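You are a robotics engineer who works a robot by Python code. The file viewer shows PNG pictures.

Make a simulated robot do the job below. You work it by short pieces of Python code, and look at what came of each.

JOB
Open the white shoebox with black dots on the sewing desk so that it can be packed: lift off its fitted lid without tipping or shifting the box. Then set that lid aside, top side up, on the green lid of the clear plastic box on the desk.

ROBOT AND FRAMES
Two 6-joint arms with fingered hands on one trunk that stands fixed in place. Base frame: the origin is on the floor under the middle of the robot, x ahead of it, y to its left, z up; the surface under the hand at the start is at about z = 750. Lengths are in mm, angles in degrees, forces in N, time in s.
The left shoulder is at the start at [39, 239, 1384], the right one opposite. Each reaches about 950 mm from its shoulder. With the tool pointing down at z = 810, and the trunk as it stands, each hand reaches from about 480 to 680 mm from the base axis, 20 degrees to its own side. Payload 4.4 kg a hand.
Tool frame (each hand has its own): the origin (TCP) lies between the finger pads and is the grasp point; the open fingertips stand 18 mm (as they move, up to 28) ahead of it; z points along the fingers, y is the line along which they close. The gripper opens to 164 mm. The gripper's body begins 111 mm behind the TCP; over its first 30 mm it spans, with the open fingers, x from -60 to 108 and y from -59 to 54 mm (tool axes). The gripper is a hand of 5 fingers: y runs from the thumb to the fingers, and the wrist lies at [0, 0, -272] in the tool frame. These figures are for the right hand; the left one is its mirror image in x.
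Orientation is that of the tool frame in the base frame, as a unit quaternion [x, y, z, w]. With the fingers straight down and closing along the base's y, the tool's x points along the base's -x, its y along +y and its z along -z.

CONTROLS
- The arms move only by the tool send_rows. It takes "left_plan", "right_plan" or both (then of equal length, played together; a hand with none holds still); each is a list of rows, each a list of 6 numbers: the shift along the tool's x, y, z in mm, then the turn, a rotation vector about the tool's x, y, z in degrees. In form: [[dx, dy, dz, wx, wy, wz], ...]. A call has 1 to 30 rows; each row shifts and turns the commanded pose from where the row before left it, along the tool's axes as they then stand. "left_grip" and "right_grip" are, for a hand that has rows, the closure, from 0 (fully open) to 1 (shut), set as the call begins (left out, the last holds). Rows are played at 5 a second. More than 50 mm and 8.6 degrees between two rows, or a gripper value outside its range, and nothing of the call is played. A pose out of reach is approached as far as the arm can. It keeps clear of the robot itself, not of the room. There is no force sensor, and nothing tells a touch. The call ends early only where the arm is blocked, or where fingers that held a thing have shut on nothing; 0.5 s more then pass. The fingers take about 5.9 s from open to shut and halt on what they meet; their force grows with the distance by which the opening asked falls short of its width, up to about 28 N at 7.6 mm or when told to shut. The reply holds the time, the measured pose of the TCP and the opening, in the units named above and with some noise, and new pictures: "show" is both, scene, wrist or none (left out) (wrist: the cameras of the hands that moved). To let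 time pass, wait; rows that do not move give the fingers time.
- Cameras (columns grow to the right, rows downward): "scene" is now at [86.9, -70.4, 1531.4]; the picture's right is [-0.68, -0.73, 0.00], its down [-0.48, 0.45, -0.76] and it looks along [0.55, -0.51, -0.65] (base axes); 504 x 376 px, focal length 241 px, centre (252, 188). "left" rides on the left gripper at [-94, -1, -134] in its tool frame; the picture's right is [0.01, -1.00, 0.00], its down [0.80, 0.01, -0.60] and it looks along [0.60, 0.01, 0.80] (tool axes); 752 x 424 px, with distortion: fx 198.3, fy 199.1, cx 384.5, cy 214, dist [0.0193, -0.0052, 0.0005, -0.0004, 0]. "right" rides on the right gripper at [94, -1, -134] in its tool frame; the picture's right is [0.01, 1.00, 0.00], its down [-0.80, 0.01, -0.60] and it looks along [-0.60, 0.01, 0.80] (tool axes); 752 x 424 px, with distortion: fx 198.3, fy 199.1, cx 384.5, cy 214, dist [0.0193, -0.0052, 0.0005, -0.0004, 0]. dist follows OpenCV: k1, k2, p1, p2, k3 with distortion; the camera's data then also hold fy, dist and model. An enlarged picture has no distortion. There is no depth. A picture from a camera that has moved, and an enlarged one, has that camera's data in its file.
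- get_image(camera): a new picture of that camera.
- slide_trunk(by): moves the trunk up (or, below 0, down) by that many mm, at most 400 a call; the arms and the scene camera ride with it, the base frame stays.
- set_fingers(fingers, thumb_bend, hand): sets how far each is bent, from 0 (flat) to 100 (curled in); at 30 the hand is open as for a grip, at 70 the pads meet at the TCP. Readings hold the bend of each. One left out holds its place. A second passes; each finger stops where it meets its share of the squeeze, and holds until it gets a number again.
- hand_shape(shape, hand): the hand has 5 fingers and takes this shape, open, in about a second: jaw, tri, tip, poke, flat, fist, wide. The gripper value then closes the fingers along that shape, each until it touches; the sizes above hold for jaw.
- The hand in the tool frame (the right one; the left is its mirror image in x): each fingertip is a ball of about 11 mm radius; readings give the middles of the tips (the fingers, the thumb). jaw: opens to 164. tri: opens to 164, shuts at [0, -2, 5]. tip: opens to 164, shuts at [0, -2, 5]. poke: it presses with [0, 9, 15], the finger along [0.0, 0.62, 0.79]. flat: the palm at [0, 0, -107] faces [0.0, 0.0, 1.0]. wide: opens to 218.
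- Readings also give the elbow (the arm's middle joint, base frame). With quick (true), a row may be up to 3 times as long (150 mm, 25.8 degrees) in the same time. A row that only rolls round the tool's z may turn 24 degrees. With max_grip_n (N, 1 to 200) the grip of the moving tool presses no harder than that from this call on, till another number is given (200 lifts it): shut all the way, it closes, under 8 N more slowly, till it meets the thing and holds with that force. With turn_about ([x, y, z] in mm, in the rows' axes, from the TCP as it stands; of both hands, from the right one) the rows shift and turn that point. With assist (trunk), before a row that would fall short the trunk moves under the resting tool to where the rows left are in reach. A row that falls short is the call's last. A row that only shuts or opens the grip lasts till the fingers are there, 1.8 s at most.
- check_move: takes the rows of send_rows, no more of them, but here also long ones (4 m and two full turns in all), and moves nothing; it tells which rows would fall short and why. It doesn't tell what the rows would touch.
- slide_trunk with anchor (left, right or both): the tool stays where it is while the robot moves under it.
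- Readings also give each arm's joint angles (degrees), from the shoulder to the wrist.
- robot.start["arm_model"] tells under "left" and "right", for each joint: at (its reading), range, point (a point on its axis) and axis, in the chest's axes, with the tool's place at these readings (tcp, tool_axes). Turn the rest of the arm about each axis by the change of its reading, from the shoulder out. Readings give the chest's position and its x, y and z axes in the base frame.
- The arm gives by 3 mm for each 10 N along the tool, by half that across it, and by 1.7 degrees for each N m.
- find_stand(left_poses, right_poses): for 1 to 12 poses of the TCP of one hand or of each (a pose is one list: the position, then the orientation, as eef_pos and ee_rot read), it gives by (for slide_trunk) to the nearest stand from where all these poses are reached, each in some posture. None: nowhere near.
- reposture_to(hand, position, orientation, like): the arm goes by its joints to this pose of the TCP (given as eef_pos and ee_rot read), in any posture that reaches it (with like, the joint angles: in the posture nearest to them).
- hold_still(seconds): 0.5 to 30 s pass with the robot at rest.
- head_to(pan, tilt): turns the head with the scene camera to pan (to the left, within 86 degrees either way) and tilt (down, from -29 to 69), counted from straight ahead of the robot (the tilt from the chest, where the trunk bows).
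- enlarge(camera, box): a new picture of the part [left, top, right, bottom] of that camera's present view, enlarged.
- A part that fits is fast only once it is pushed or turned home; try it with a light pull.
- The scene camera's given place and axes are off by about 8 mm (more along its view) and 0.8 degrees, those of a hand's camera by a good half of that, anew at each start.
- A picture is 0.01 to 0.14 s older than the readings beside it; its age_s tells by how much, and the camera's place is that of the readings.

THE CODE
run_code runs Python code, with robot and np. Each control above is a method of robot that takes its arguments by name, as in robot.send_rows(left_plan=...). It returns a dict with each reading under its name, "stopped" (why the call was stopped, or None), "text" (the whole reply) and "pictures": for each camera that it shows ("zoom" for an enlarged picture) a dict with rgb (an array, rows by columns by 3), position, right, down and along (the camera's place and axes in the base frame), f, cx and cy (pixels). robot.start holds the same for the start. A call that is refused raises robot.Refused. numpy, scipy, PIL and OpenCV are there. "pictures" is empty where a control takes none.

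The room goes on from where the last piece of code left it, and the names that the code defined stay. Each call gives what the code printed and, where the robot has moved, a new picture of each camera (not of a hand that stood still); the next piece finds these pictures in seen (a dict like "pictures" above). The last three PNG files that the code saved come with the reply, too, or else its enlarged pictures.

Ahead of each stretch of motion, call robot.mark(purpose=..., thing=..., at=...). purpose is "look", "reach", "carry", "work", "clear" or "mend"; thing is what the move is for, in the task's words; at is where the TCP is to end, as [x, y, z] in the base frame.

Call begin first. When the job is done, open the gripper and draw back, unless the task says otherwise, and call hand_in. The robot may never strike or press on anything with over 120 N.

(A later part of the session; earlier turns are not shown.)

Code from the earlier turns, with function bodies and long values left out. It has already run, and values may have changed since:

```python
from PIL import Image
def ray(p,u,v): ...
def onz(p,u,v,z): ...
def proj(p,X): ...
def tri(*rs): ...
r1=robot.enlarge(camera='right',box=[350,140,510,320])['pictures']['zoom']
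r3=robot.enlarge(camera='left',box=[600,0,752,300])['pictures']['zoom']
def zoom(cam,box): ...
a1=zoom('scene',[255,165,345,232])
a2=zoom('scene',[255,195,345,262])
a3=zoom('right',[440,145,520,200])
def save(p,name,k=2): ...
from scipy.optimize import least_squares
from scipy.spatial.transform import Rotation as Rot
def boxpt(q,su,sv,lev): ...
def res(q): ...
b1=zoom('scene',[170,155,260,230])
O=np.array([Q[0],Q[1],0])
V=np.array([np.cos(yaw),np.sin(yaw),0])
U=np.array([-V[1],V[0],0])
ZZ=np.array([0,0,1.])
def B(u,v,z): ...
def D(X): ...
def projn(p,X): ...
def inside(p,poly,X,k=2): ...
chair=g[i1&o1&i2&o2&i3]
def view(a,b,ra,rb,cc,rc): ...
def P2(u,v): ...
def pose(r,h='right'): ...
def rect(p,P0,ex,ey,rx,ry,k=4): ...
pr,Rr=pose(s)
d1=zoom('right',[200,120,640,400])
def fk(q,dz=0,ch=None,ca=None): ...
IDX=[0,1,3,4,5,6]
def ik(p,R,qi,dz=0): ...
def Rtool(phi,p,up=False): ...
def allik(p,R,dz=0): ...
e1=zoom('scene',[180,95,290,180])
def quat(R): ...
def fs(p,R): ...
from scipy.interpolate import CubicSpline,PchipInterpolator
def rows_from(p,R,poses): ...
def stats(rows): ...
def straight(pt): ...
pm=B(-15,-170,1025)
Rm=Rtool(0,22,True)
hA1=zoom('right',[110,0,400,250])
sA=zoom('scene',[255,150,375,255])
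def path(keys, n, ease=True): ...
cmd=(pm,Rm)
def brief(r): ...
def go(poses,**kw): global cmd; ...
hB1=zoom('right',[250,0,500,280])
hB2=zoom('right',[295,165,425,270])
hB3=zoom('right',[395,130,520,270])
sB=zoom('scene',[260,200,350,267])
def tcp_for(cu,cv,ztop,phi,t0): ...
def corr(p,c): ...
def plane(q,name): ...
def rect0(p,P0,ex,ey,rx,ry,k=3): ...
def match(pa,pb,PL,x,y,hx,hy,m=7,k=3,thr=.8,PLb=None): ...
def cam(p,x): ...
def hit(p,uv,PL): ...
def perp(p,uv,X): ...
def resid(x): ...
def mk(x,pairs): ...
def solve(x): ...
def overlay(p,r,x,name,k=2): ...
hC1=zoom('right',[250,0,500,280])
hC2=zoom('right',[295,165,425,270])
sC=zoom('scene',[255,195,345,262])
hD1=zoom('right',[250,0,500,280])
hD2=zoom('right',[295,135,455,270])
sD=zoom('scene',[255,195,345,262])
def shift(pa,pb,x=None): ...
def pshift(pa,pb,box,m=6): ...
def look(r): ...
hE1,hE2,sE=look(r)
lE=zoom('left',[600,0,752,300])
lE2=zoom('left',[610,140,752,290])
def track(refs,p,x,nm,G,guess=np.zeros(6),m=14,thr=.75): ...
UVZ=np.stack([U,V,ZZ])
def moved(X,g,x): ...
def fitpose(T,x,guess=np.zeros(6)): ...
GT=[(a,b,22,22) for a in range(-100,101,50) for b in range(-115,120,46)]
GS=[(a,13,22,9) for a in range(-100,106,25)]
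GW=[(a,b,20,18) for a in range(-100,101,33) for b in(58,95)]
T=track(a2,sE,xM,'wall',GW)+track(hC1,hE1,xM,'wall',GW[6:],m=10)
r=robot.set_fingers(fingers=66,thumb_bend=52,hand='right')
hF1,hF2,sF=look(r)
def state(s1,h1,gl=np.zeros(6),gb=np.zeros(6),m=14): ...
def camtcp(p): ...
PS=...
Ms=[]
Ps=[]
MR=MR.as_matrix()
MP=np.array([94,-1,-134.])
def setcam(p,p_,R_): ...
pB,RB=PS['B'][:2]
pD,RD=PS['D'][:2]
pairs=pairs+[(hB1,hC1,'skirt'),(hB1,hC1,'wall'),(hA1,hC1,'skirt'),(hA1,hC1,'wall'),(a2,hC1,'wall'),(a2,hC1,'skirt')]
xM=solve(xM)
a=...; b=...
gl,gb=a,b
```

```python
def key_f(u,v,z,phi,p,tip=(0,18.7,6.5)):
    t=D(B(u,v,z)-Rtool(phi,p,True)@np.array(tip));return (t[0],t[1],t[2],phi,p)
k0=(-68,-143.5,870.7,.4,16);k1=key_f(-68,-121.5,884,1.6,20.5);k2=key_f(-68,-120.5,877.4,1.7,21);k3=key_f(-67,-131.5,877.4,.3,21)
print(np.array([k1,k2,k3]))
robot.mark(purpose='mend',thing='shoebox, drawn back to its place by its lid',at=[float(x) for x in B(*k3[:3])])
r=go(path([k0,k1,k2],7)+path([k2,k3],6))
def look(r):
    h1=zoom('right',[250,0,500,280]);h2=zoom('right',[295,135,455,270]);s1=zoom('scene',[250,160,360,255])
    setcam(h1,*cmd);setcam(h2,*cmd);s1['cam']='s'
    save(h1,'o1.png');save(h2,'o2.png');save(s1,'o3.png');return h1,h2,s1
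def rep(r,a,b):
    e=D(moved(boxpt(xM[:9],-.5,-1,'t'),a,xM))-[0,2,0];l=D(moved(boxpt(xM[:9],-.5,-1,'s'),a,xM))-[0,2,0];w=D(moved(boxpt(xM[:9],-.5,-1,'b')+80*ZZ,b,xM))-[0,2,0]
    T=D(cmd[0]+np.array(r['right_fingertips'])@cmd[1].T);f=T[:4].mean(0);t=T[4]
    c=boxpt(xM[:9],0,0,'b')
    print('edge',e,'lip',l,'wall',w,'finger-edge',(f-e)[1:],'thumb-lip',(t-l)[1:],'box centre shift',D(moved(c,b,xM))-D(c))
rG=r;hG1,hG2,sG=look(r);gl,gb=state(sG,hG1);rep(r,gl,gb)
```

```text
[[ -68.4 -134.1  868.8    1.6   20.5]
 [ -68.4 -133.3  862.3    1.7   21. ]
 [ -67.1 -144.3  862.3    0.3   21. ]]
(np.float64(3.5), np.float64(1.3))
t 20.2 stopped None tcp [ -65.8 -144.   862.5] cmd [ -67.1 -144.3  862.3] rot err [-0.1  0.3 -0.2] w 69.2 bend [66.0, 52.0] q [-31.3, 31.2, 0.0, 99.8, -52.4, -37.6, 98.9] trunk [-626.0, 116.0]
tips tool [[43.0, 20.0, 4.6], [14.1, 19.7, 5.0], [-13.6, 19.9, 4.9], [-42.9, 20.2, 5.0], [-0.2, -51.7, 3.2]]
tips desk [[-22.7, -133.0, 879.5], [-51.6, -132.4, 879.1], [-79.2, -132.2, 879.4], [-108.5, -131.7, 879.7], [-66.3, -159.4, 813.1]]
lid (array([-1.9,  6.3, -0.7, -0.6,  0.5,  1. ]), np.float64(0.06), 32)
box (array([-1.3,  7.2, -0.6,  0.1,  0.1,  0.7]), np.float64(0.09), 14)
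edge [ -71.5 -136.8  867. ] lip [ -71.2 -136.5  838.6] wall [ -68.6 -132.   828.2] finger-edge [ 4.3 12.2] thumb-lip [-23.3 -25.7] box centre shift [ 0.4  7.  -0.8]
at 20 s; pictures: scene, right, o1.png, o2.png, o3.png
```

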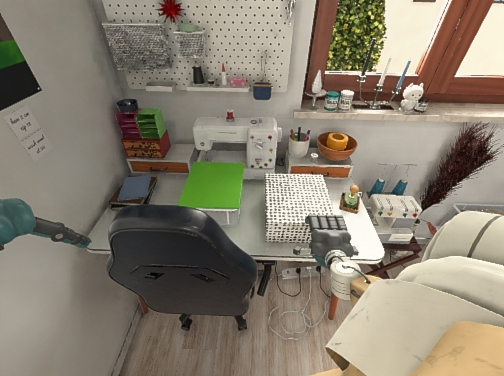

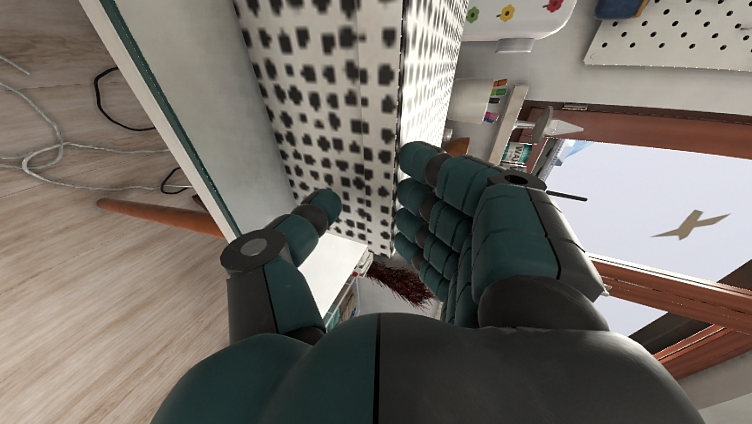

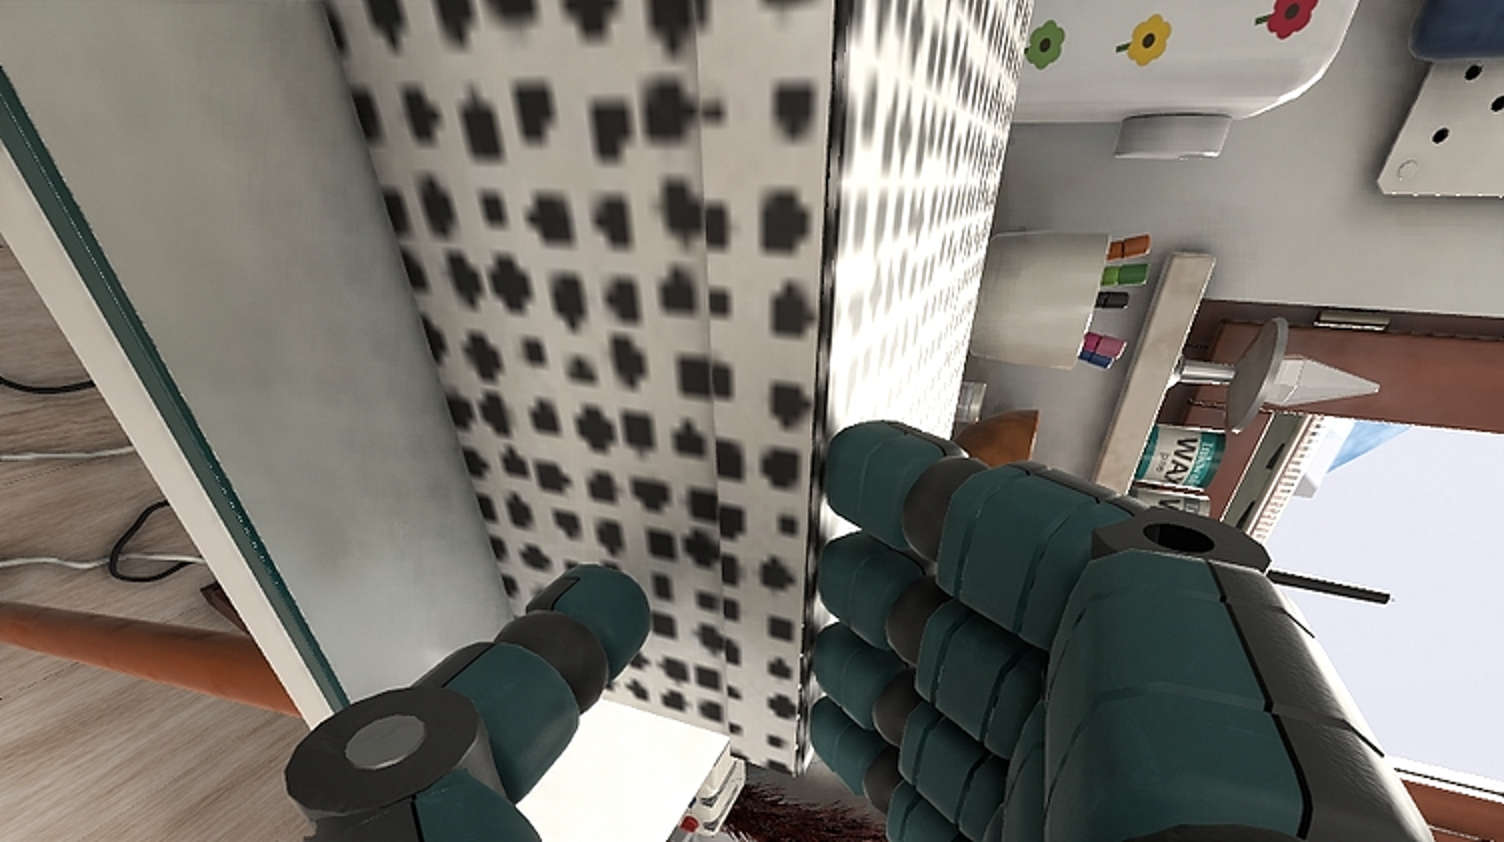

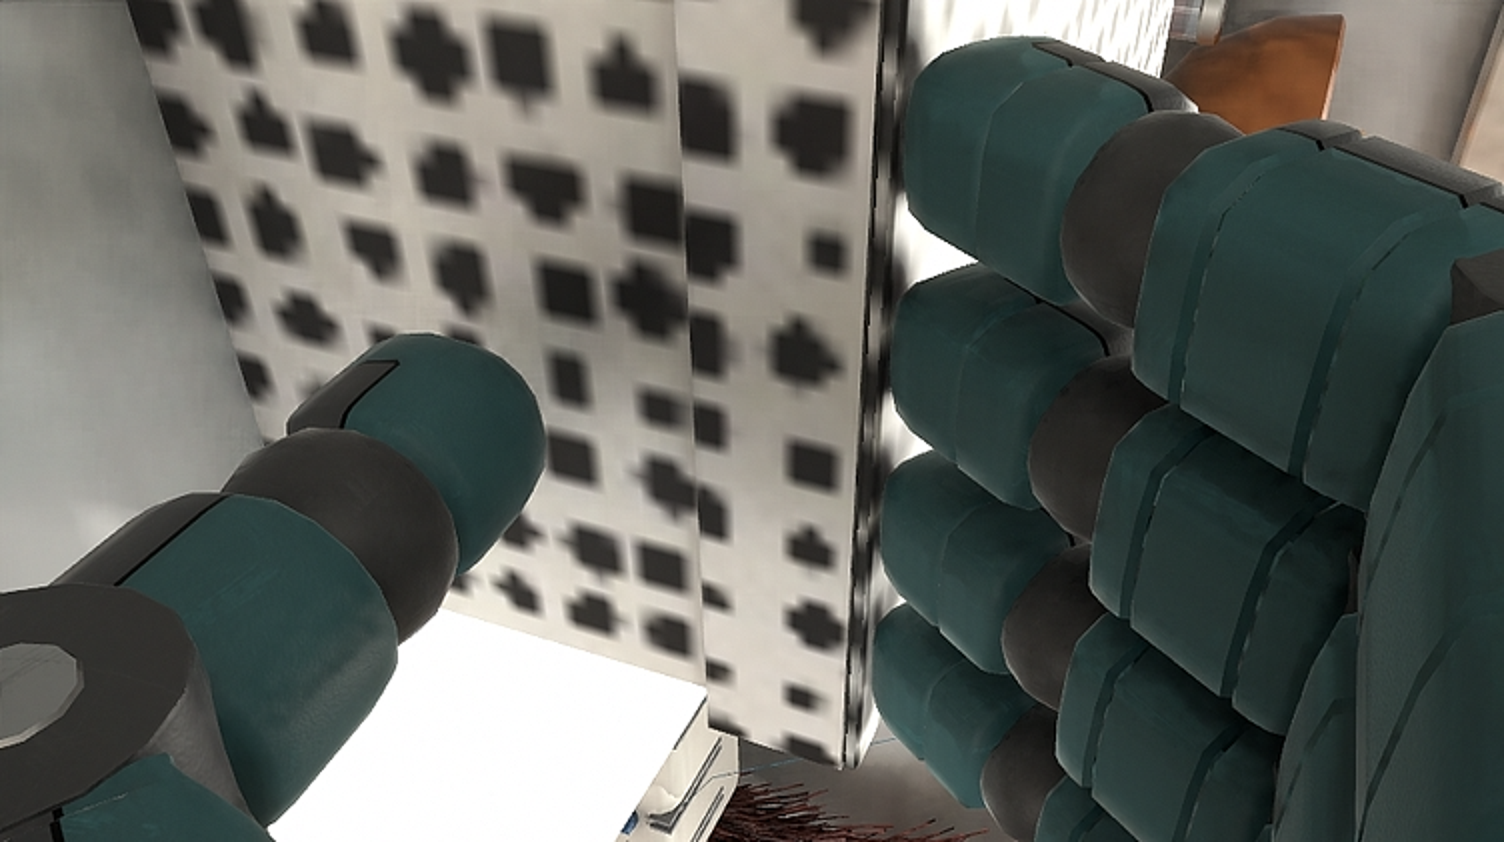

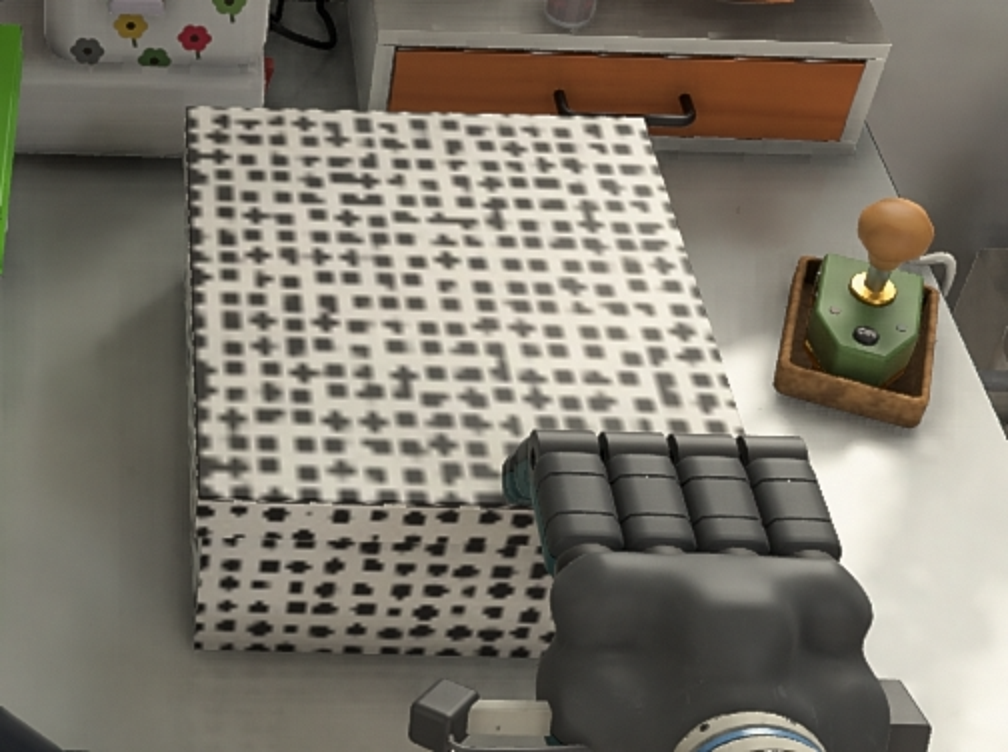

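```python
k4=key_f(-67.5,-129,882.5,.6,21.5);k5=key_f(-68,-122.5,882.5,1.1,22.4);k6=key_f(-68,-121.3,879.8,1.2,22.5)
robot.mark(purpose='reach',thing='front rim of the shoebox lid',at=[float(x) for x in B(*k6[:3])])
r=go(path([k3,k4,k5,k6],8,False))
r=robot.set_fingers(thumb_bend=60,hand='right');brief(r)
rH=r;hH1,hH2,sH=look(r);gl,gb=state(sH,hH1,gl,gb);rep(r,gl,gb)
```

```text
(np.float64(2.5), np.float64(0.3))
t 22.6 stopped None tcp [ -68.8 -132.6  866.8] cmd [ -68.3 -134.5  865. ] rot err [ 0.1 -0.1  0. ] w 68.5 bend [66.0, 52.0] q [-31.0, 34.1, 0.0, 100.4, -46.4, -37.7, 96.0] trunk [-626.0, 116.0]
tips tool [[42.9, 20.0, 6.4], [14.0, 20.2, 5.9], [-14.5, 19.4, 6.0], [-43.4, 19.9, 6.1], [-0.2, -51.7, 3.2]]
tips desk [[-25.6, -119.8, 882.8], [-54.5, -119.7, 883.2], [-83.0, -119.3, 882.4], [-111.9, -118.5, 882.8], [-69.3, -149.5, 817.8]]
t 23.8 stopped None tcp [ -68.9 -133.2  866.5] cmd [ -68.3 -134.5  865. ] rot err [ 0.1 -0.1  0. ] w 50.2 bend [66.0, 62.0] q [-31.0, 34.0, 0.0, 100.4, -46.4, -37.7, 95.9] trunk [-626.0, 116.0]
tips tool [[42.9, 20.0, 6.4], [14.0, 20.2, 5.9], [-14.5, 19.4, 6.0], [-43.4, 19.9, 6.1], [0.4, -28.6, 2.5]]
tips desk [[-25.8, -120.4, 882.5], [-54.7, -120.2, 882.9], [-83.2, -119.9, 882.1], [-112.1, -119.0, 882.5], [-68.7, -141.8, 839.1]]
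lid (array([-4.4, 12.3,  0.5,  0.2, -0.2,  2. ]), np.float64(0.09), 32)
box (array([-2.2, 11.6, -1. ,  0. , -0.3,  0.9]), np.float64(0.14), 17)
edge [ -74.  -129.6  869.1] lip [ -74.1 -129.7  840.7] wall [ -69.7 -127.3  828.3] finger-edge [ 8.4 12. ] thumb-lip [-13.4  -3. ] box centre shift [-0.6 11.5 -1. ]
at 24 s; pictures: scene, right, o1.png, o2.png, o3.png
```

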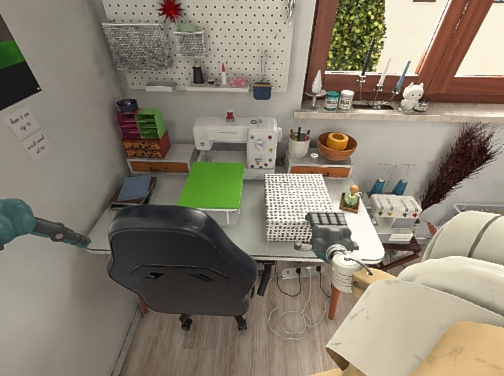

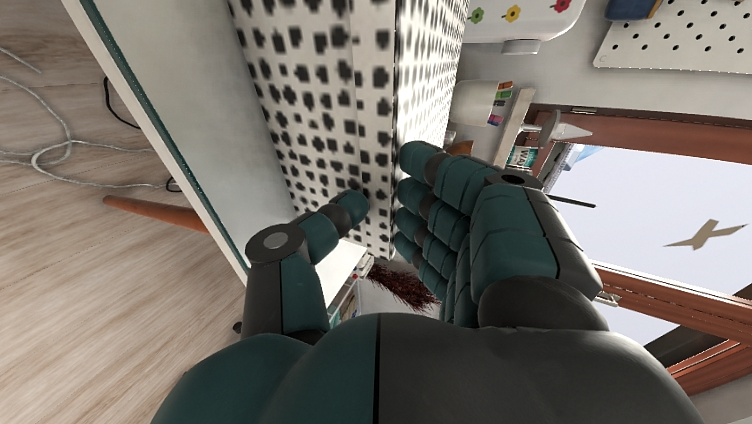

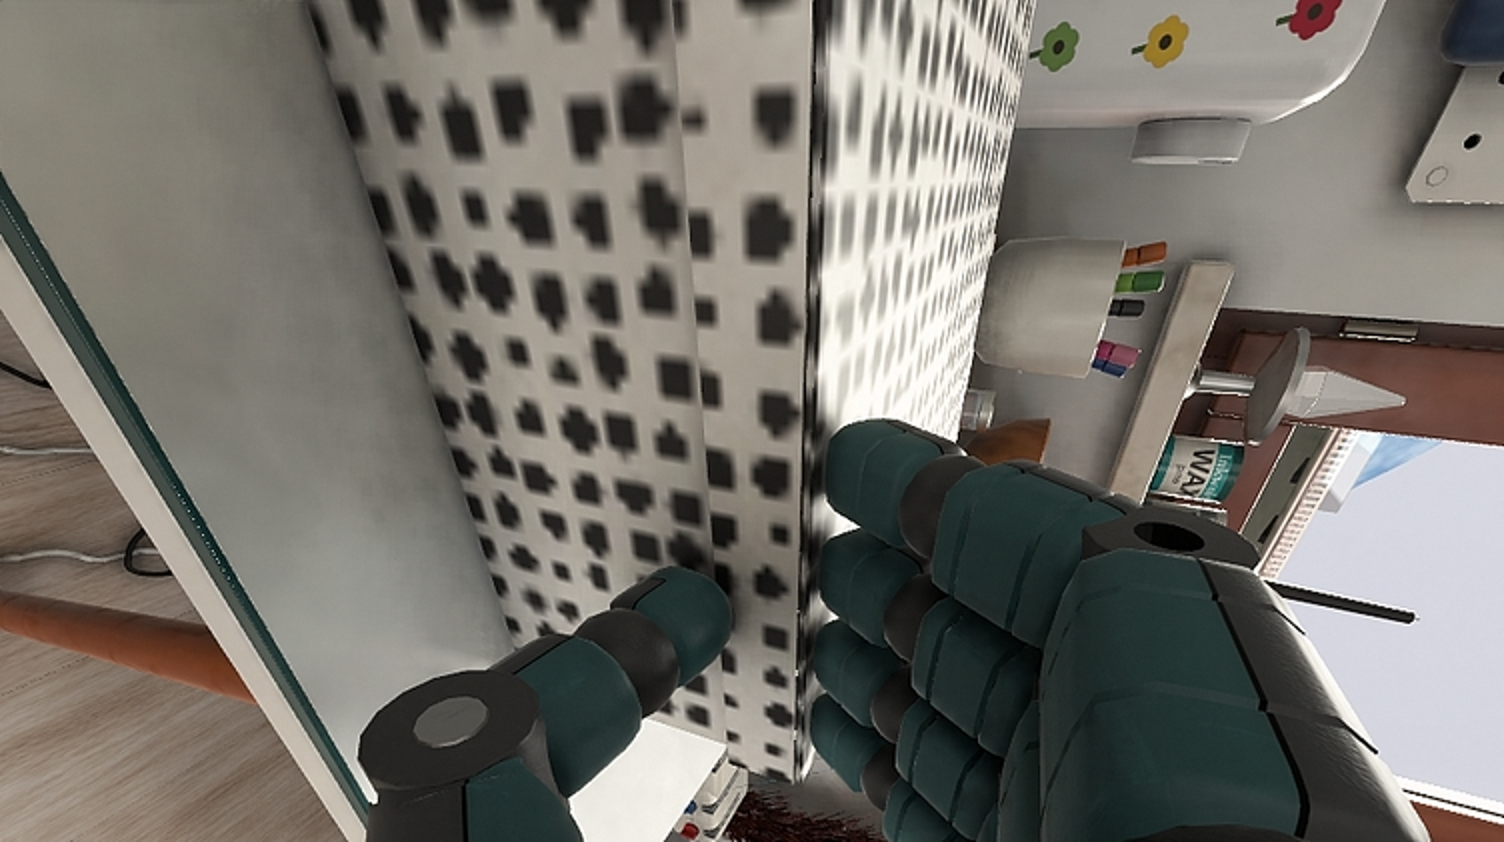

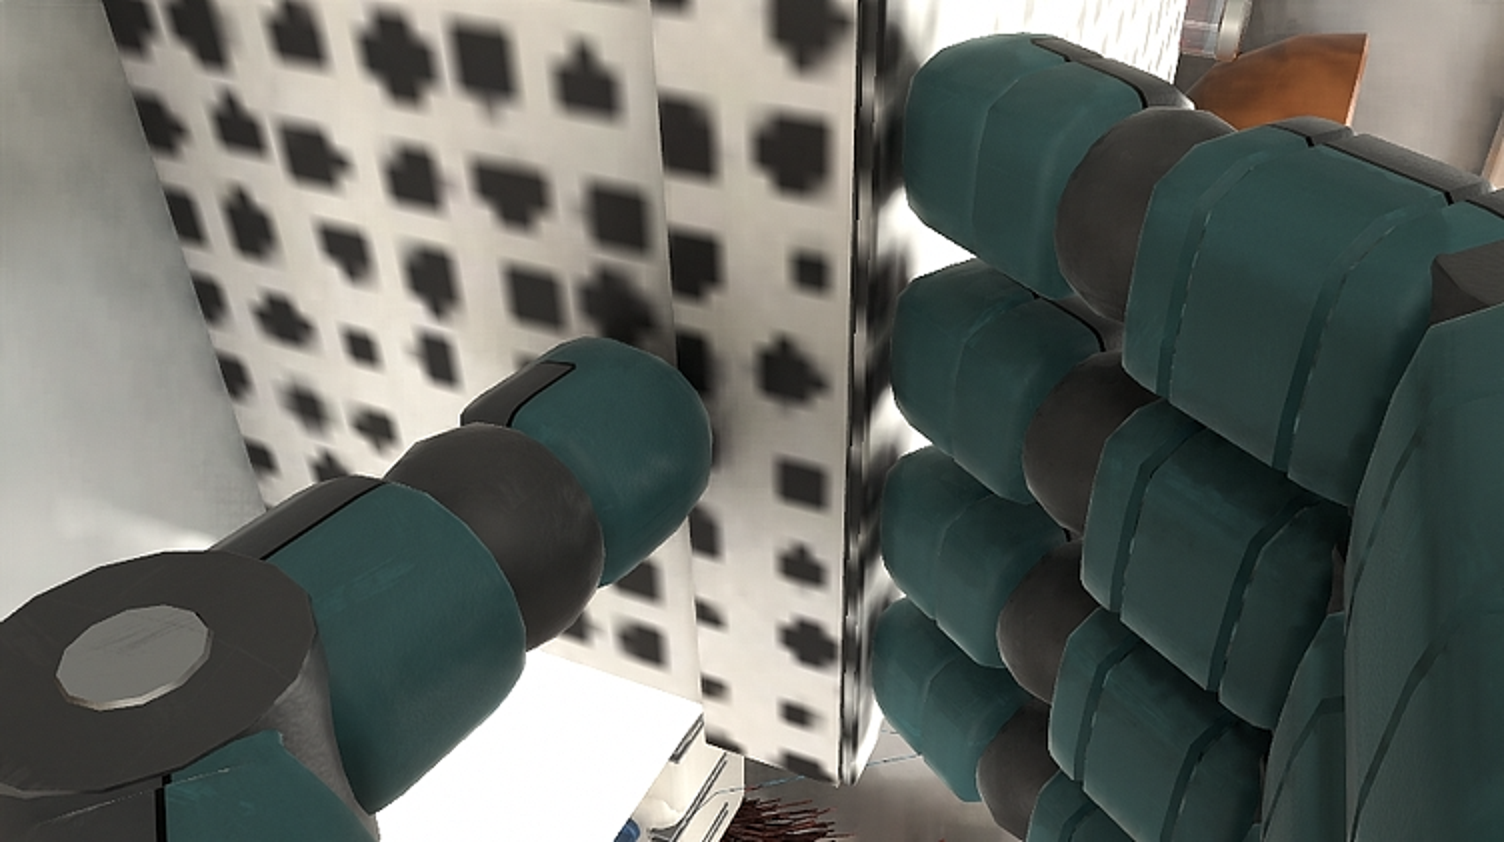

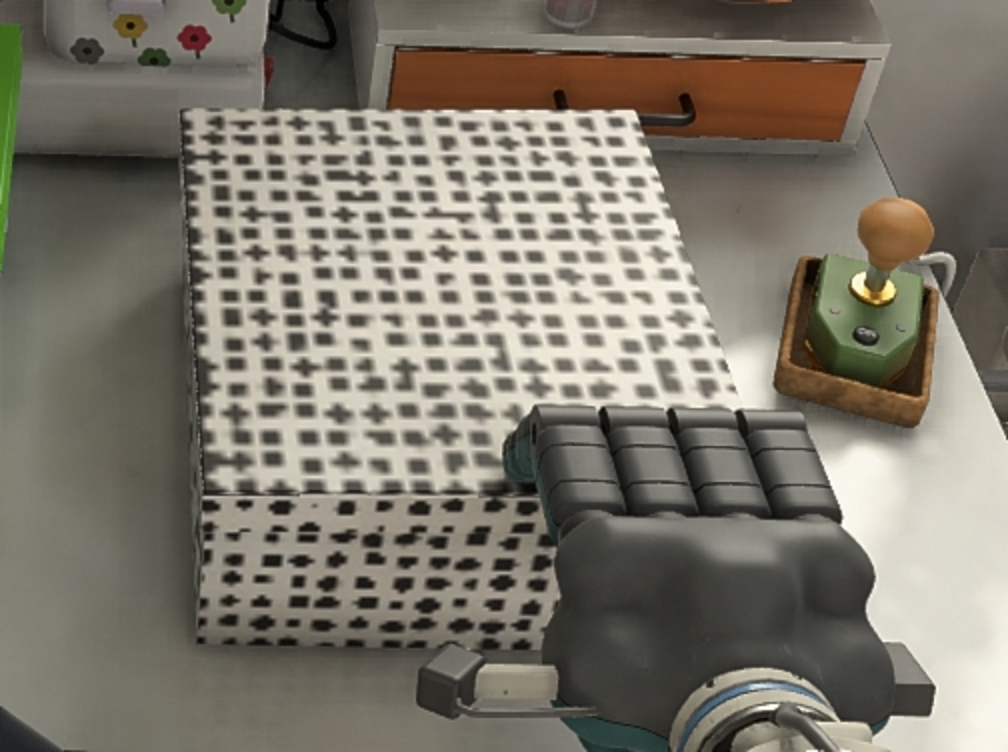

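```python
def R6(phi,p,roll):
    # roll>0 leans the fingers (tool +y) to the right
    return Rtool(phi,p,True)@Rot.from_rotvec([0,0,np.radians(roll)]).as_matrix()
print(D(O+R6(0,0,30)[:,1])*100)
def path6(keys,n,tip=(0,0,0),ease=True):
    K=np.array(keys,float);d=np.r_[0,np.cumsum(np.linalg.norm(np.diff(K*[1,1,1,2,2,2],axis=0),axis=1))];d/=d[-1]
    f=PchipInterpolator(d,K);t=np.arange(1,n+1)/n
    if ease:t=0.3*t+0.7*(3*t**2-2*t**3)
    return [(B(*k[:3])-R6(*k[3:])@np.array(tip,float),R6(*k[3:])) for k in f(t)]
TH=np.array([0,-29.5,3.])
qnow=np.array(r['right_joint angles'])
def probe(poses,q,step=1):
    for i,(pp,R) in enumerate(poses):
        q,e=ik(pp,R,q)
        if i%step==step-1 or i==len(poses)-1:
            cl=[round(float(np.linalg.norm(chair-D(pp+R@np.array(x)),axis=1).min())) for x in([108,0,-145],[0,0,-272],[64,0,-173])]
            print('tcp',D(pp),'q',q[IDX],round(e,1),'chair',cl,'low finger',D(pp+R@[-43,93,7]),'PIP',D(pp+R@[0,-60,-54]))
    return q
for phi in(0,4):
    K=[(-68,-143,837,1.2,22.5,0),(-45,-160,834,1.2,24,3),(115,-160,827,phi,35,26),(144,-135,825,phi,37,30),(141,-78,824,phi,37,30)]
    q=probe(path6(K,20,TH),qnow,4);print()
q=probe(path6([(134,-78,824,2,37,30),(134,-78,883,2,37,30),(58,-78,883,2,37,30)],6,TH),q,3)
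q=probe(path6([(45,-65,905,2,37,30),(0,-150,900,2,25,20),(-150,-170,850,1,6,8),(-150,-135,850,1,6,8)],8),q,2)
```

```text
[-50.    0.   86.6]
tcp [ -38.8 -150.5  861.4] q [-29.3  29.6 102.3 -42.9 -39.2  91.9] 0.0 chair [108, 205, 145] low finger [ -87.4 -105.8  940.1] PIP [ -36.  -224.5  829.4]
tcp [  22.9 -148.6  856.8] q [-22.5  24.1 103.9 -33.8 -45.6  86.4] 0.0 chair [77, 140, 96] low finger [ -40.3 -102.7  923.6] PIP [  36.1 -224.3  832.1]
tcp [  93.3 -147.3  851.3] q [-13.9  17.6 102.9 -29.  -53.5  86.3] 0.0 chair [64, 68, 64] low finger [  15.4 -104.   902.3] PIP [ 118.3 -222.7  836.8]
tcp [ 129.2 -106.8  846.7] q [ -4.9  19.2  95.2 -24.3 -56.1  89.4] 0.0 chair [73, 65, 80] low finger [ 45.4 -65.7 889.7] PIP [ 159.2 -181.2  837.7]
tcp [126.2 -65.  846.2] q [ -0.5  23.4  88.6 -20.5 -53.9  90.3] 0.0 chair [101, 91, 106] low finger [ 42.5 -23.9 889.1] PIP [ 156.2 -139.4  837.2]

tcp [ -38.7 -150.5  861.4] q [-29.3  29.7 102.3 -42.9 -39.2  91.9] 0.0 chair [108, 206, 145] low finger [ -87.4 -105.8  940.1] PIP [ -36.  -224.5  829.4]
tcp [  23.2 -148.4  856.8] q [-23.2  25.1 104.  -32.8 -43.7  85.9] 0.0 chair [77, 147, 99] low finger [ -38.5 -100.6  923.6] PIP [  34.1 -224.5  832.1]
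tcp [  94.1 -146.5  851.3] q [-15.2  19.6 103.3 -25.7 -50.1  83.9] 0.0 chair [64, 83, 66] low finger [ 19.4 -97.9 902.3] PIP [ 113.9 -223.4  836.8]
tcp [ 130.1 -105.8  846.7] q [ -6.2  20.9  95.9 -20.8 -52.8  86.4] 0.0 chair [73, 76, 84] low finger [ 49.4 -59.  889.7] PIP [ 154.8 -182.1  837.7]
tcp [127.2 -64.  846.2] q [ -1.8  25.   89.2 -17.1 -50.5  87. ] 0.0 chair [102, 100, 110] low finger [ 46.5 -17.2 889.1] PIP [ 151.9 -140.3  837.2]

tcp [118.4 -64.5 905.2] q [ -2.6  29.5  99.2 -12.4 -60.9  86.5] 0.0 chair [131, 125, 135] low finger [ 36.1 -20.5 948.1] PIP [ 145.8 -139.9  896.2]
tcp [ 43.7 -64.5 905.2] q [-11.2  39.6 101.8  -6.1 -56.1  92.6] 0.0 chair [181, 175, 186] low finger [-38.5 -20.5 948.1] PIP [  71.1 -139.9  896.2]
tcp [  24.1 -123.3  903.2] q [-21.4  32.9 109.4 -22.3 -51.8  93.5] 0.0 chair [134, 153, 136] low finger [-51.8 -80.6 957.7] PIP [  46.1 -198.3  883.3]
tcp [ -46.5 -159.8  887.2] q [-32.4  28.5 103.8 -56.2 -38.3 113.2] 0.0 chair [125, 219, 160] low finger [-111.6 -126.8  959.5] PIP [ -32.8 -229.5  849. ]
tcp [-144.9 -169.7  852. ] q [ -33.8   28.4   82.3 -100.   -40.8  154.4] 0.0 chair [201, 327, 245] low finger [-200.6 -151.9  936.4] PIP [-137.3 -230.2  799.1]
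tcp [-150. -135.  850.] q [-29.7  30.9  77.  -99.9 -40.2 156.7] 0.0 chair [208, 322, 250] low finger [-205.2 -118.1  934.9] PIP [-142.7 -195.1  796.6]
at 24 s; pictures: none, as the robot has not moved
```

```python
K=[(-68,-143,838.5,1.2,22.5,0),(-48,-160,835,2,24,3),(112,-160,829,13,35,26),(145,-135,827,11,37,30),(140,-78,826,3,37,30)]
PP=path6(K,22,TH);probe(PP,qnow,3)
robot.mark(purpose='mend',thing='left rim of the shoebox lid, after the pinch slipped',at=[float(x) for x in PP[-1][0]])
r=robot.set_fingers(fingers=30,hand='right');brief(r)
if r['right_bend'][0]<34 and abs(r['right_fingertips'][4][1]+29.5)<3:
    r=go(PP)
    rI=r;hI1=zoom('right',[200,0,520,320]);hI2=zoom('right',[295,135,455,270]);sI=zoom('scene',[240,160,350,255]);lI=zoom('left',[610,140,752,290])
    setcam(hI1,*cmd);setcam(hI2,*cmd);sI['cam']='s'
    save(hI1,'o1.png');save(lI,'o2.png');save(sI,'o3.png')
```

```text
tcp [ -52.5 -150.   863.6] q [-30.8  31.4 101.8 -45.  -37.7  94. ] 0.0 chair [120, 222, 159] low finger [ -98.1 -105.5  944.1] PIP [ -52.3 -223.7  830.4]
tcp [ -20.4 -149.5  860.7] q [-28.5  30.  103.1 -38.2 -37.9  90.1] 0.0 chair [102, 198, 137] low finger [ -72.  -101.3  935.2] PIP [ -17.8 -224.6  831.2]
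tcp [  26.4 -147.5  857.7] q [-24.9  28.6 104.1 -28.1 -38.3  84.4] 0.0 chair [83, 168, 111] low finger [-31.8 -93.3 922.8] PIP [  30.6 -224.6  834.1]
tcp [  77.7 -145.4  854.4] q [-20.   26.3 104.2 -18.7 -40.9  79.1] 0.0 chair [70, 132, 86] low finger [ 13.4 -86.4 908.6] PIP [  84.1 -224.1  837.8]
tcp [ 123.8 -134.2  850.4] q [-13.   22.8 101.6 -15.4 -46.5  78.7] 0.0 chair [63, 91, 73] low finger [ 52.  -75.9 895.1] PIP [ 136.2 -213.2  840.1]
tcp [132.  -99.4 848.6] q [ -7.   23.6  95.8 -15.9 -49.2  82.7] 0.0 chair [78, 92, 92] low finger [ 55.2 -46.4 891.6] PIP [ 150.6 -177.5  839.6]
tcp [127.4 -70.2 848.2] q [ -2.6  24.6  90.6 -17.4 -51.2  86.9] 0.0 chair [99, 98, 107] low finger [ 46.7 -23.4 891.2] PIP [ 152.2 -146.5  839.2]
tcp [125.9 -64.3 848.2] q [ -1.7  24.8  89.5 -17.7 -51.6  87.7] 0.0 chair [103, 100, 111] low finger [ 44.5 -18.8 891.1] PIP [ 152.  -140.1  839.2]
t 25.1 stopped None tcp [ -68.8 -132.7  866.6] cmd [ -68.3 -134.5  865. ] rot err [ 0.1 -0.1  0. ] w 97.4 bend [42.0, 59.0] q [-31.0, 34.0, 0.0, 100.4, -46.5, -37.7, 96.0] trunk [-626.0, 116.0]
tips tool [[43.4, 67.8, 9.1], [14.6, 68.1, 8.7], [-14.5, 67.9, 8.7], [-42.8, 67.9, 9.2], [0.2, -35.9, 3.1]]
tips desk [[-24.7, -99.1, 925.7], [-53.5, -98.8, 926.1], [-82.6, -98.3, 926.0], [-110.9, -97.3, 925.8], [-68.8, -143.7, 832.3]]
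at 25 s; pictures: scene, right
```

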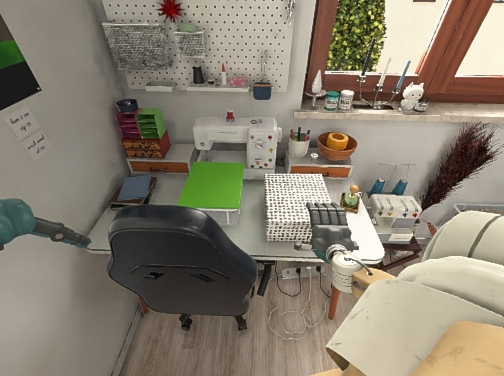

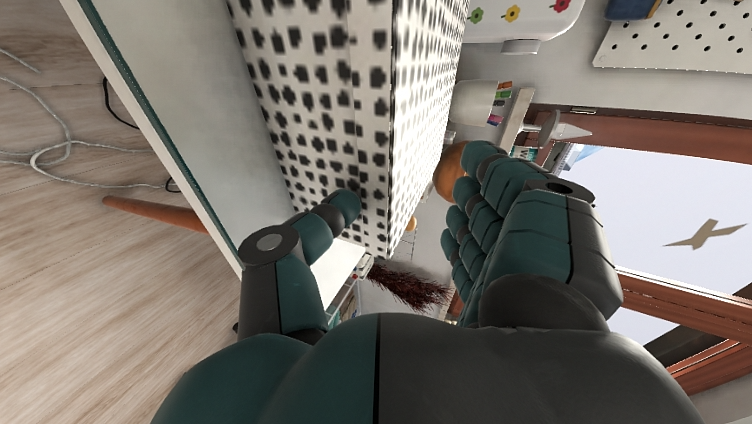

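```python
r=robot.set_fingers(fingers=30,hand='right');brief(r)
h1,h2,s1=look(r);gl,gb=state(s1,h1,gl,gb);rep(r,gl,gb)
TH=np.array([0,r['right_fingertips'][4][1],3.])
t0=D(cmd[0]+cmd[1]@TH);print(t0)
K=[(*t0,1.2,22.5,0),(-48,-160,831,2,24,3),(112,-160,829,13,35,26),(145,-135,827,11,37,30),(140,-78,826,3,37,30)]
PP=path6(K,22,TH)
if r['right_bend'][0]<34 and -45<TH[1]<-26:
    r=go(PP)
    rI=r;hI1=zoom('right',[200,0,520,320]);hI2=zoom('right',[295,135,455,270]);sI=zoom('scene',[240,160,350,255]);lI=zoom('left',[610,140,752,290])
    setcam(hI1,*cmd);setcam(hI2,*cmd);sI['cam']='s'
    save(hI1,'o1.png');save(lI,'o2.png');save(sI,'o3.png')
```

```text
t 26.4 stopped None tcp [ -68.8 -132.7  866.6] cmd [ -68.3 -134.5  865. ] rot err [ 0.1 -0.1  0. ] w 116.6 bend [32.0, 60.0] q [-31.0, 34.0, 0.0, 100.4, -46.5, -37.7, 96.0] trunk [-626.0, 116.0]
tips tool [[43.4, 88.9, 8.1], [13.8, 88.8, 8.5], [-13.7, 89.0, 7.0], [-42.9, 89.1, 8.3], [-0.4, -34.5, 2.6]]
tips desk [[-24.6, -92.0, 945.6], [-54.2, -91.0, 945.3], [-81.7, -91.8, 946.1], [-110.8, -90.0, 945.7], [-69.4, -143.6, 833.7]]
lid (array([-4.6, 11.9, -0.9, -0.2,  0.2,  2.1]), np.float64(0.08), 29)
box (array([-2.5, 12. , -1.8,  0.1, -0.3,  0.6]), np.float64(0.15), 18)
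edge [ -74.1 -130.   867.2] lip [ -74.  -129.9  838.7] wall [ -69.9 -127.1  827.4] finger-edge [37. 77.] thumb-lip [-15.3  -6.6] box centre shift [-1.4 11.9 -2. ]
[ -68.5 -144.9  832. ]
(np.float64(18.3), np.float64(2.7))
t 31.2 stopped None tcp [125.3 -60.3 853.2] cmd [123.6 -61.5 851.7] rot err [ 0.2 -0.1  0. ] w 120.2 bend [30.0, 60.0] q [-2.4, 25.8, 0.0, 91.8, -16.5, -53.1, 87.5] trunk [-626.0, 116.0]
tips tool [[42.9, 92.9, 6.5], [13.7, 92.3, 6.8], [-14.4, 93.8, 7.5], [-43.9, 93.3, 7.1], [-0.4, -34.5, 2.6]]
tips desk [[119.5, 6.9, 930.4], [94.1, -0.7, 918.2], [68.7, -6.5, 907.6], [42.9, -14.6, 895.8], [141.4, -77.3, 827.7]]
at 31 s; pictures: scene, right, o1.png, o2.png, o3.png
```

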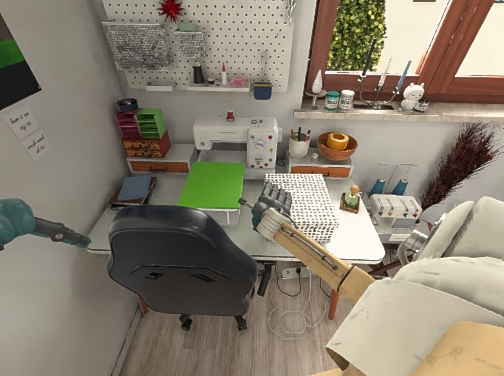

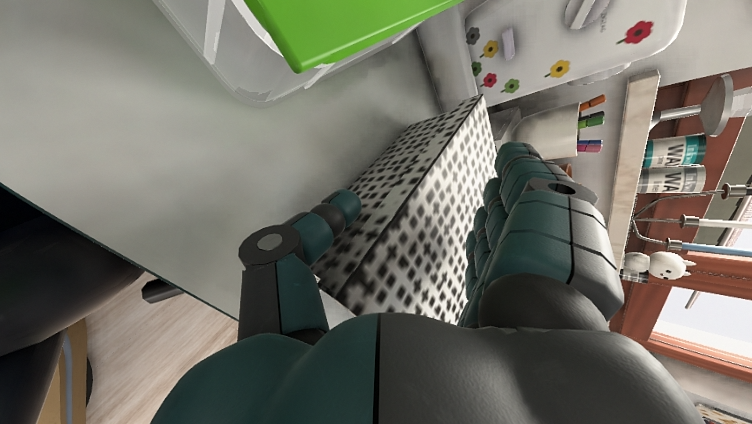

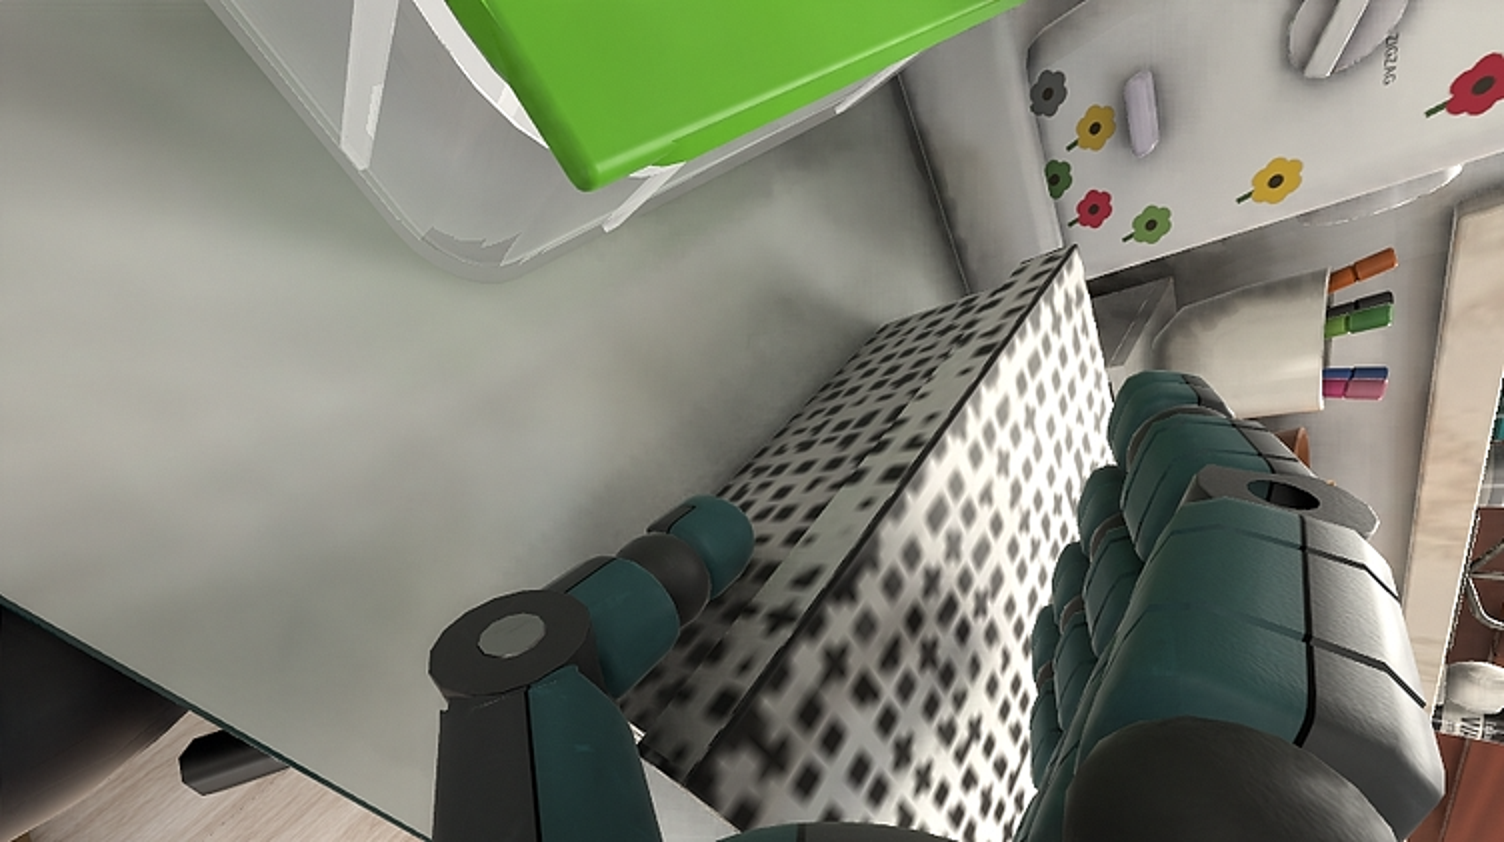

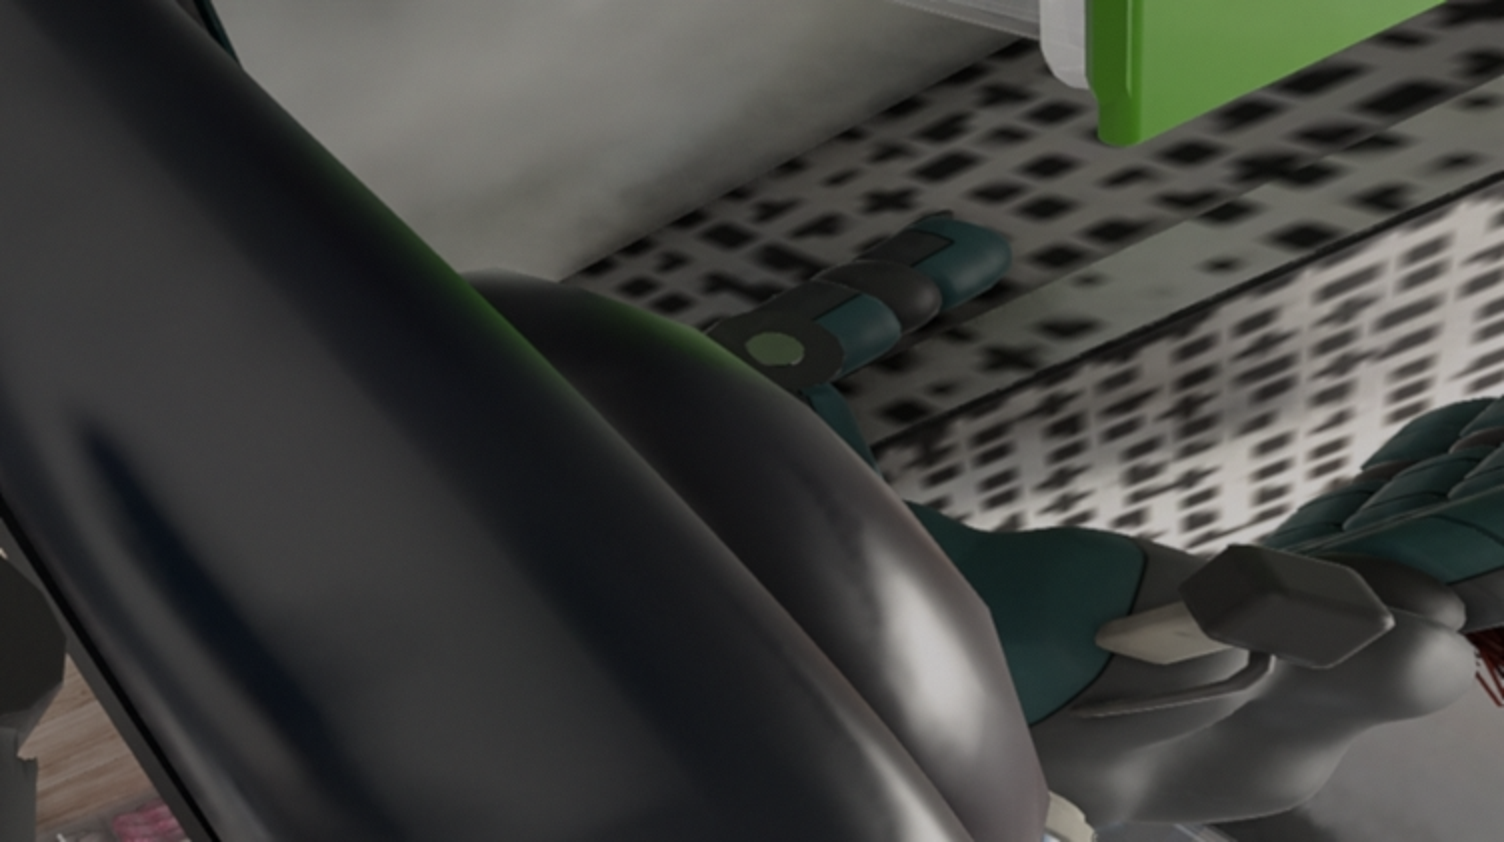

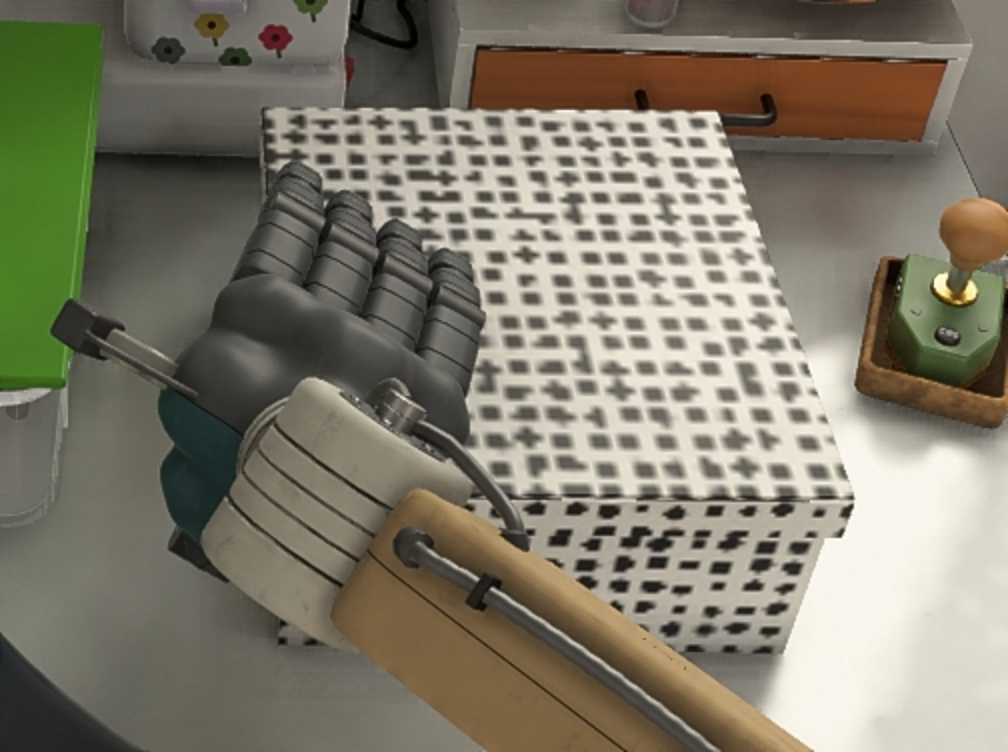

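```python
OFF=np.array([1.0,1.4,1.5])@UVZ
setcam(hI1,cmd[0]+OFF,cmd[1]);setcam(hI2,cmd[0]+OFF,cmd[1])
Ts=track(a1,sI,xM,'top',GT,gl);Th=track(a1,hI1,xM,'top',[(a,b,16,20) for a in(-105,-80,-55) for b in range(-100,121,30)],gl,m=8,thr=.7)
print('scene',fitpose(Ts,xM,gl));print('hand',fitpose(Th,xM,gl));a=fitpose(Ts+Th,xM,gl);print('both',a);glI=a[0]
GW2=[(a,b,16,16) for a in range(-100,101,25) for b in(55,75,98)]
def boxflat(s1,g):
    T=track(a2,s1,xM,'wall',GW2,g,m=10)
    f=least_squares(lambda y:np.concatenate([perp(c,uv,moved(X,np.array([y[0],y[1],0,0,0,y[2]]),xM)) for X,c,uv in T]),[g[0],g[1],g[5]],loss='cauchy',f_scale=.7)
    g=np.array([f.x[0],f.x[1],0,0,0,f.x[2]]);c=boxpt(xM[:9],0,0,'b');print('box',np.round(f.x,2).tolist(),len(T),np.median(np.abs(f.fun)).round(2),'centre shift',D(moved(c,g,xM))-D(c));return g
gb=boxflat(sI,gb)
c=cam(hI1,xM)
print('bottom edge',[D(onz(c,u/2,v/2,749)) for u,v in[(722,494),(880,325)]])
print('lip',[D(onz(c,u/2,v/2,840)) for u,v in[(790,552),(850,475),(1022,262)]])
print('top',[D(onz(c,u/2,v/2,868.4)) for u,v in[(690,775),(1076,247)]])
print('model lip',D(moved(boxpt(xM[:9],1,-.63,'s'),glI,xM)),'wall',D(moved(boxpt(xM[:9],1,-.65,'b'),gb,xM)))
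print('thumb',D(cmd[0]+OFF+cmd[1]@TH))
X,e=tri(ray(c,591/2,163/2),ray(cam(b1,xM),742/2,526/2));print('green corner',D(X),e)
print('knob',D(tri(ray(c,1320/2,72/2),ray(cam(dict(e1,cam='s'),xM),745/2,470/2))[0]),'lever',D(tri(ray(c,1140/2,112/2),ray(cam(dict(e1,cam='s'),xM),712/2,577/2))[0]))
```

```text
scene (array([-4.3, 11.7, -0.2, -0. ,  0. ,  2. ]), np.float64(0.01), 21)
hand (array([-4.3, 12.1, -1.3, -0.2, -0. ,  2.2]), np.float64(0.02), 23)
both (array([-4.6, 12.5, -1.5, -0.2, -0.1,  2.1]), np.float64(0.12), 44)
box [-2.58, 11.19, 1.27] 9 0.04 centre shift [ 0.6 11.1  0. ]
bottom edge [array([120.3, -19.1, 749. ]), array([128.8, 146. , 749. ])]
lip [array([124.6, -61.5, 840. ]), array([126.8, -22.1, 840. ]), array([133.3, 154.6, 840. ])]
top [array([ 123.7, -133.7,  868.4]), array([132.8, 148.7, 868.4])]
model lip [122.2 -81.8 838.4] wall [119.1 -81.2 749. ]
thumb [141.  -76.6 827.5]
green corner [226.2 -79.5 881.9] [0.18629607148291152, 0.18629607148296104]
knob [144.4 240.1 946.4] lever [160.6 243.5 877.5]
at 31 s; pictures: none, as the robot has not moved
```

```python
PP=path6([(140,-78,826,3,37,30),(133.4,-78,826.5,3,37,30)],4,TH)
robot.mark(purpose='reach',thing='left rim of the shoebox lid',at=[float(x) for x in PP[-1][0]])
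r=go(PP)
def look2():
    h=zoom('right',[200,0,520,320]);l=zoom('left',[610,140,752,290]);s_=zoom('scene',[240,160,350,255])
    setcam(h,cmd[0]+OFF,cmd[1]);s_['cam']='s';save(h,'o1.png');save(l,'o2.png');save(s_,'o3.png');return h,l,s_
hJ,lJ,sJ=look2()
for nm,bx in(('basket',(440,100,497,210)),('drawer',(225,10,480,48)),('lid',(260,150,370,230)),('wall right',(330,275,400,322))):print(nm,pshift(sI,sJ,bx))
gb=boxflat(sJ,gb)
```

```text
(np.float64(2.1), np.float64(0.0))
t 32.4 stopped None tcp [117.6 -60.5 851.3] cmd [117.  -61.5 852.2] rot err [ 0.2 -0.1  0. ] w 120.2 bend [30.0, 60.0] q [-3.0, 26.5, 0.0, 91.8, -16.0, -52.5, 87.8] trunk [-626.0, 116.0]
tips tool [[42.9, 92.9, 6.5], [13.7, 92.3, 6.8], [-14.4, 93.8, 7.5], [-43.9, 93.3, 7.1], [-0.4, -34.5, 2.6]]
tips desk [[111.8, 6.7, 928.5], [86.4, -0.8, 916.3], [61.0, -6.7, 905.7], [35.2, -14.8, 893.9], [133.6, -77.5, 825.8]]
basket (-0.01, 0.0, 1.0)
drawer (-0.16, 0.02, 0.99)
lid (-0.02, -0.01, 1.0)
wall right (0.0, -0.05, 0.99)
box [-2.51, 11.25, 1.29] 9 0.04 centre shift [ 0.8 11.2  0. ]
at 32 s; pictures: scene, right, o1.png, o2.png, o3.png
```

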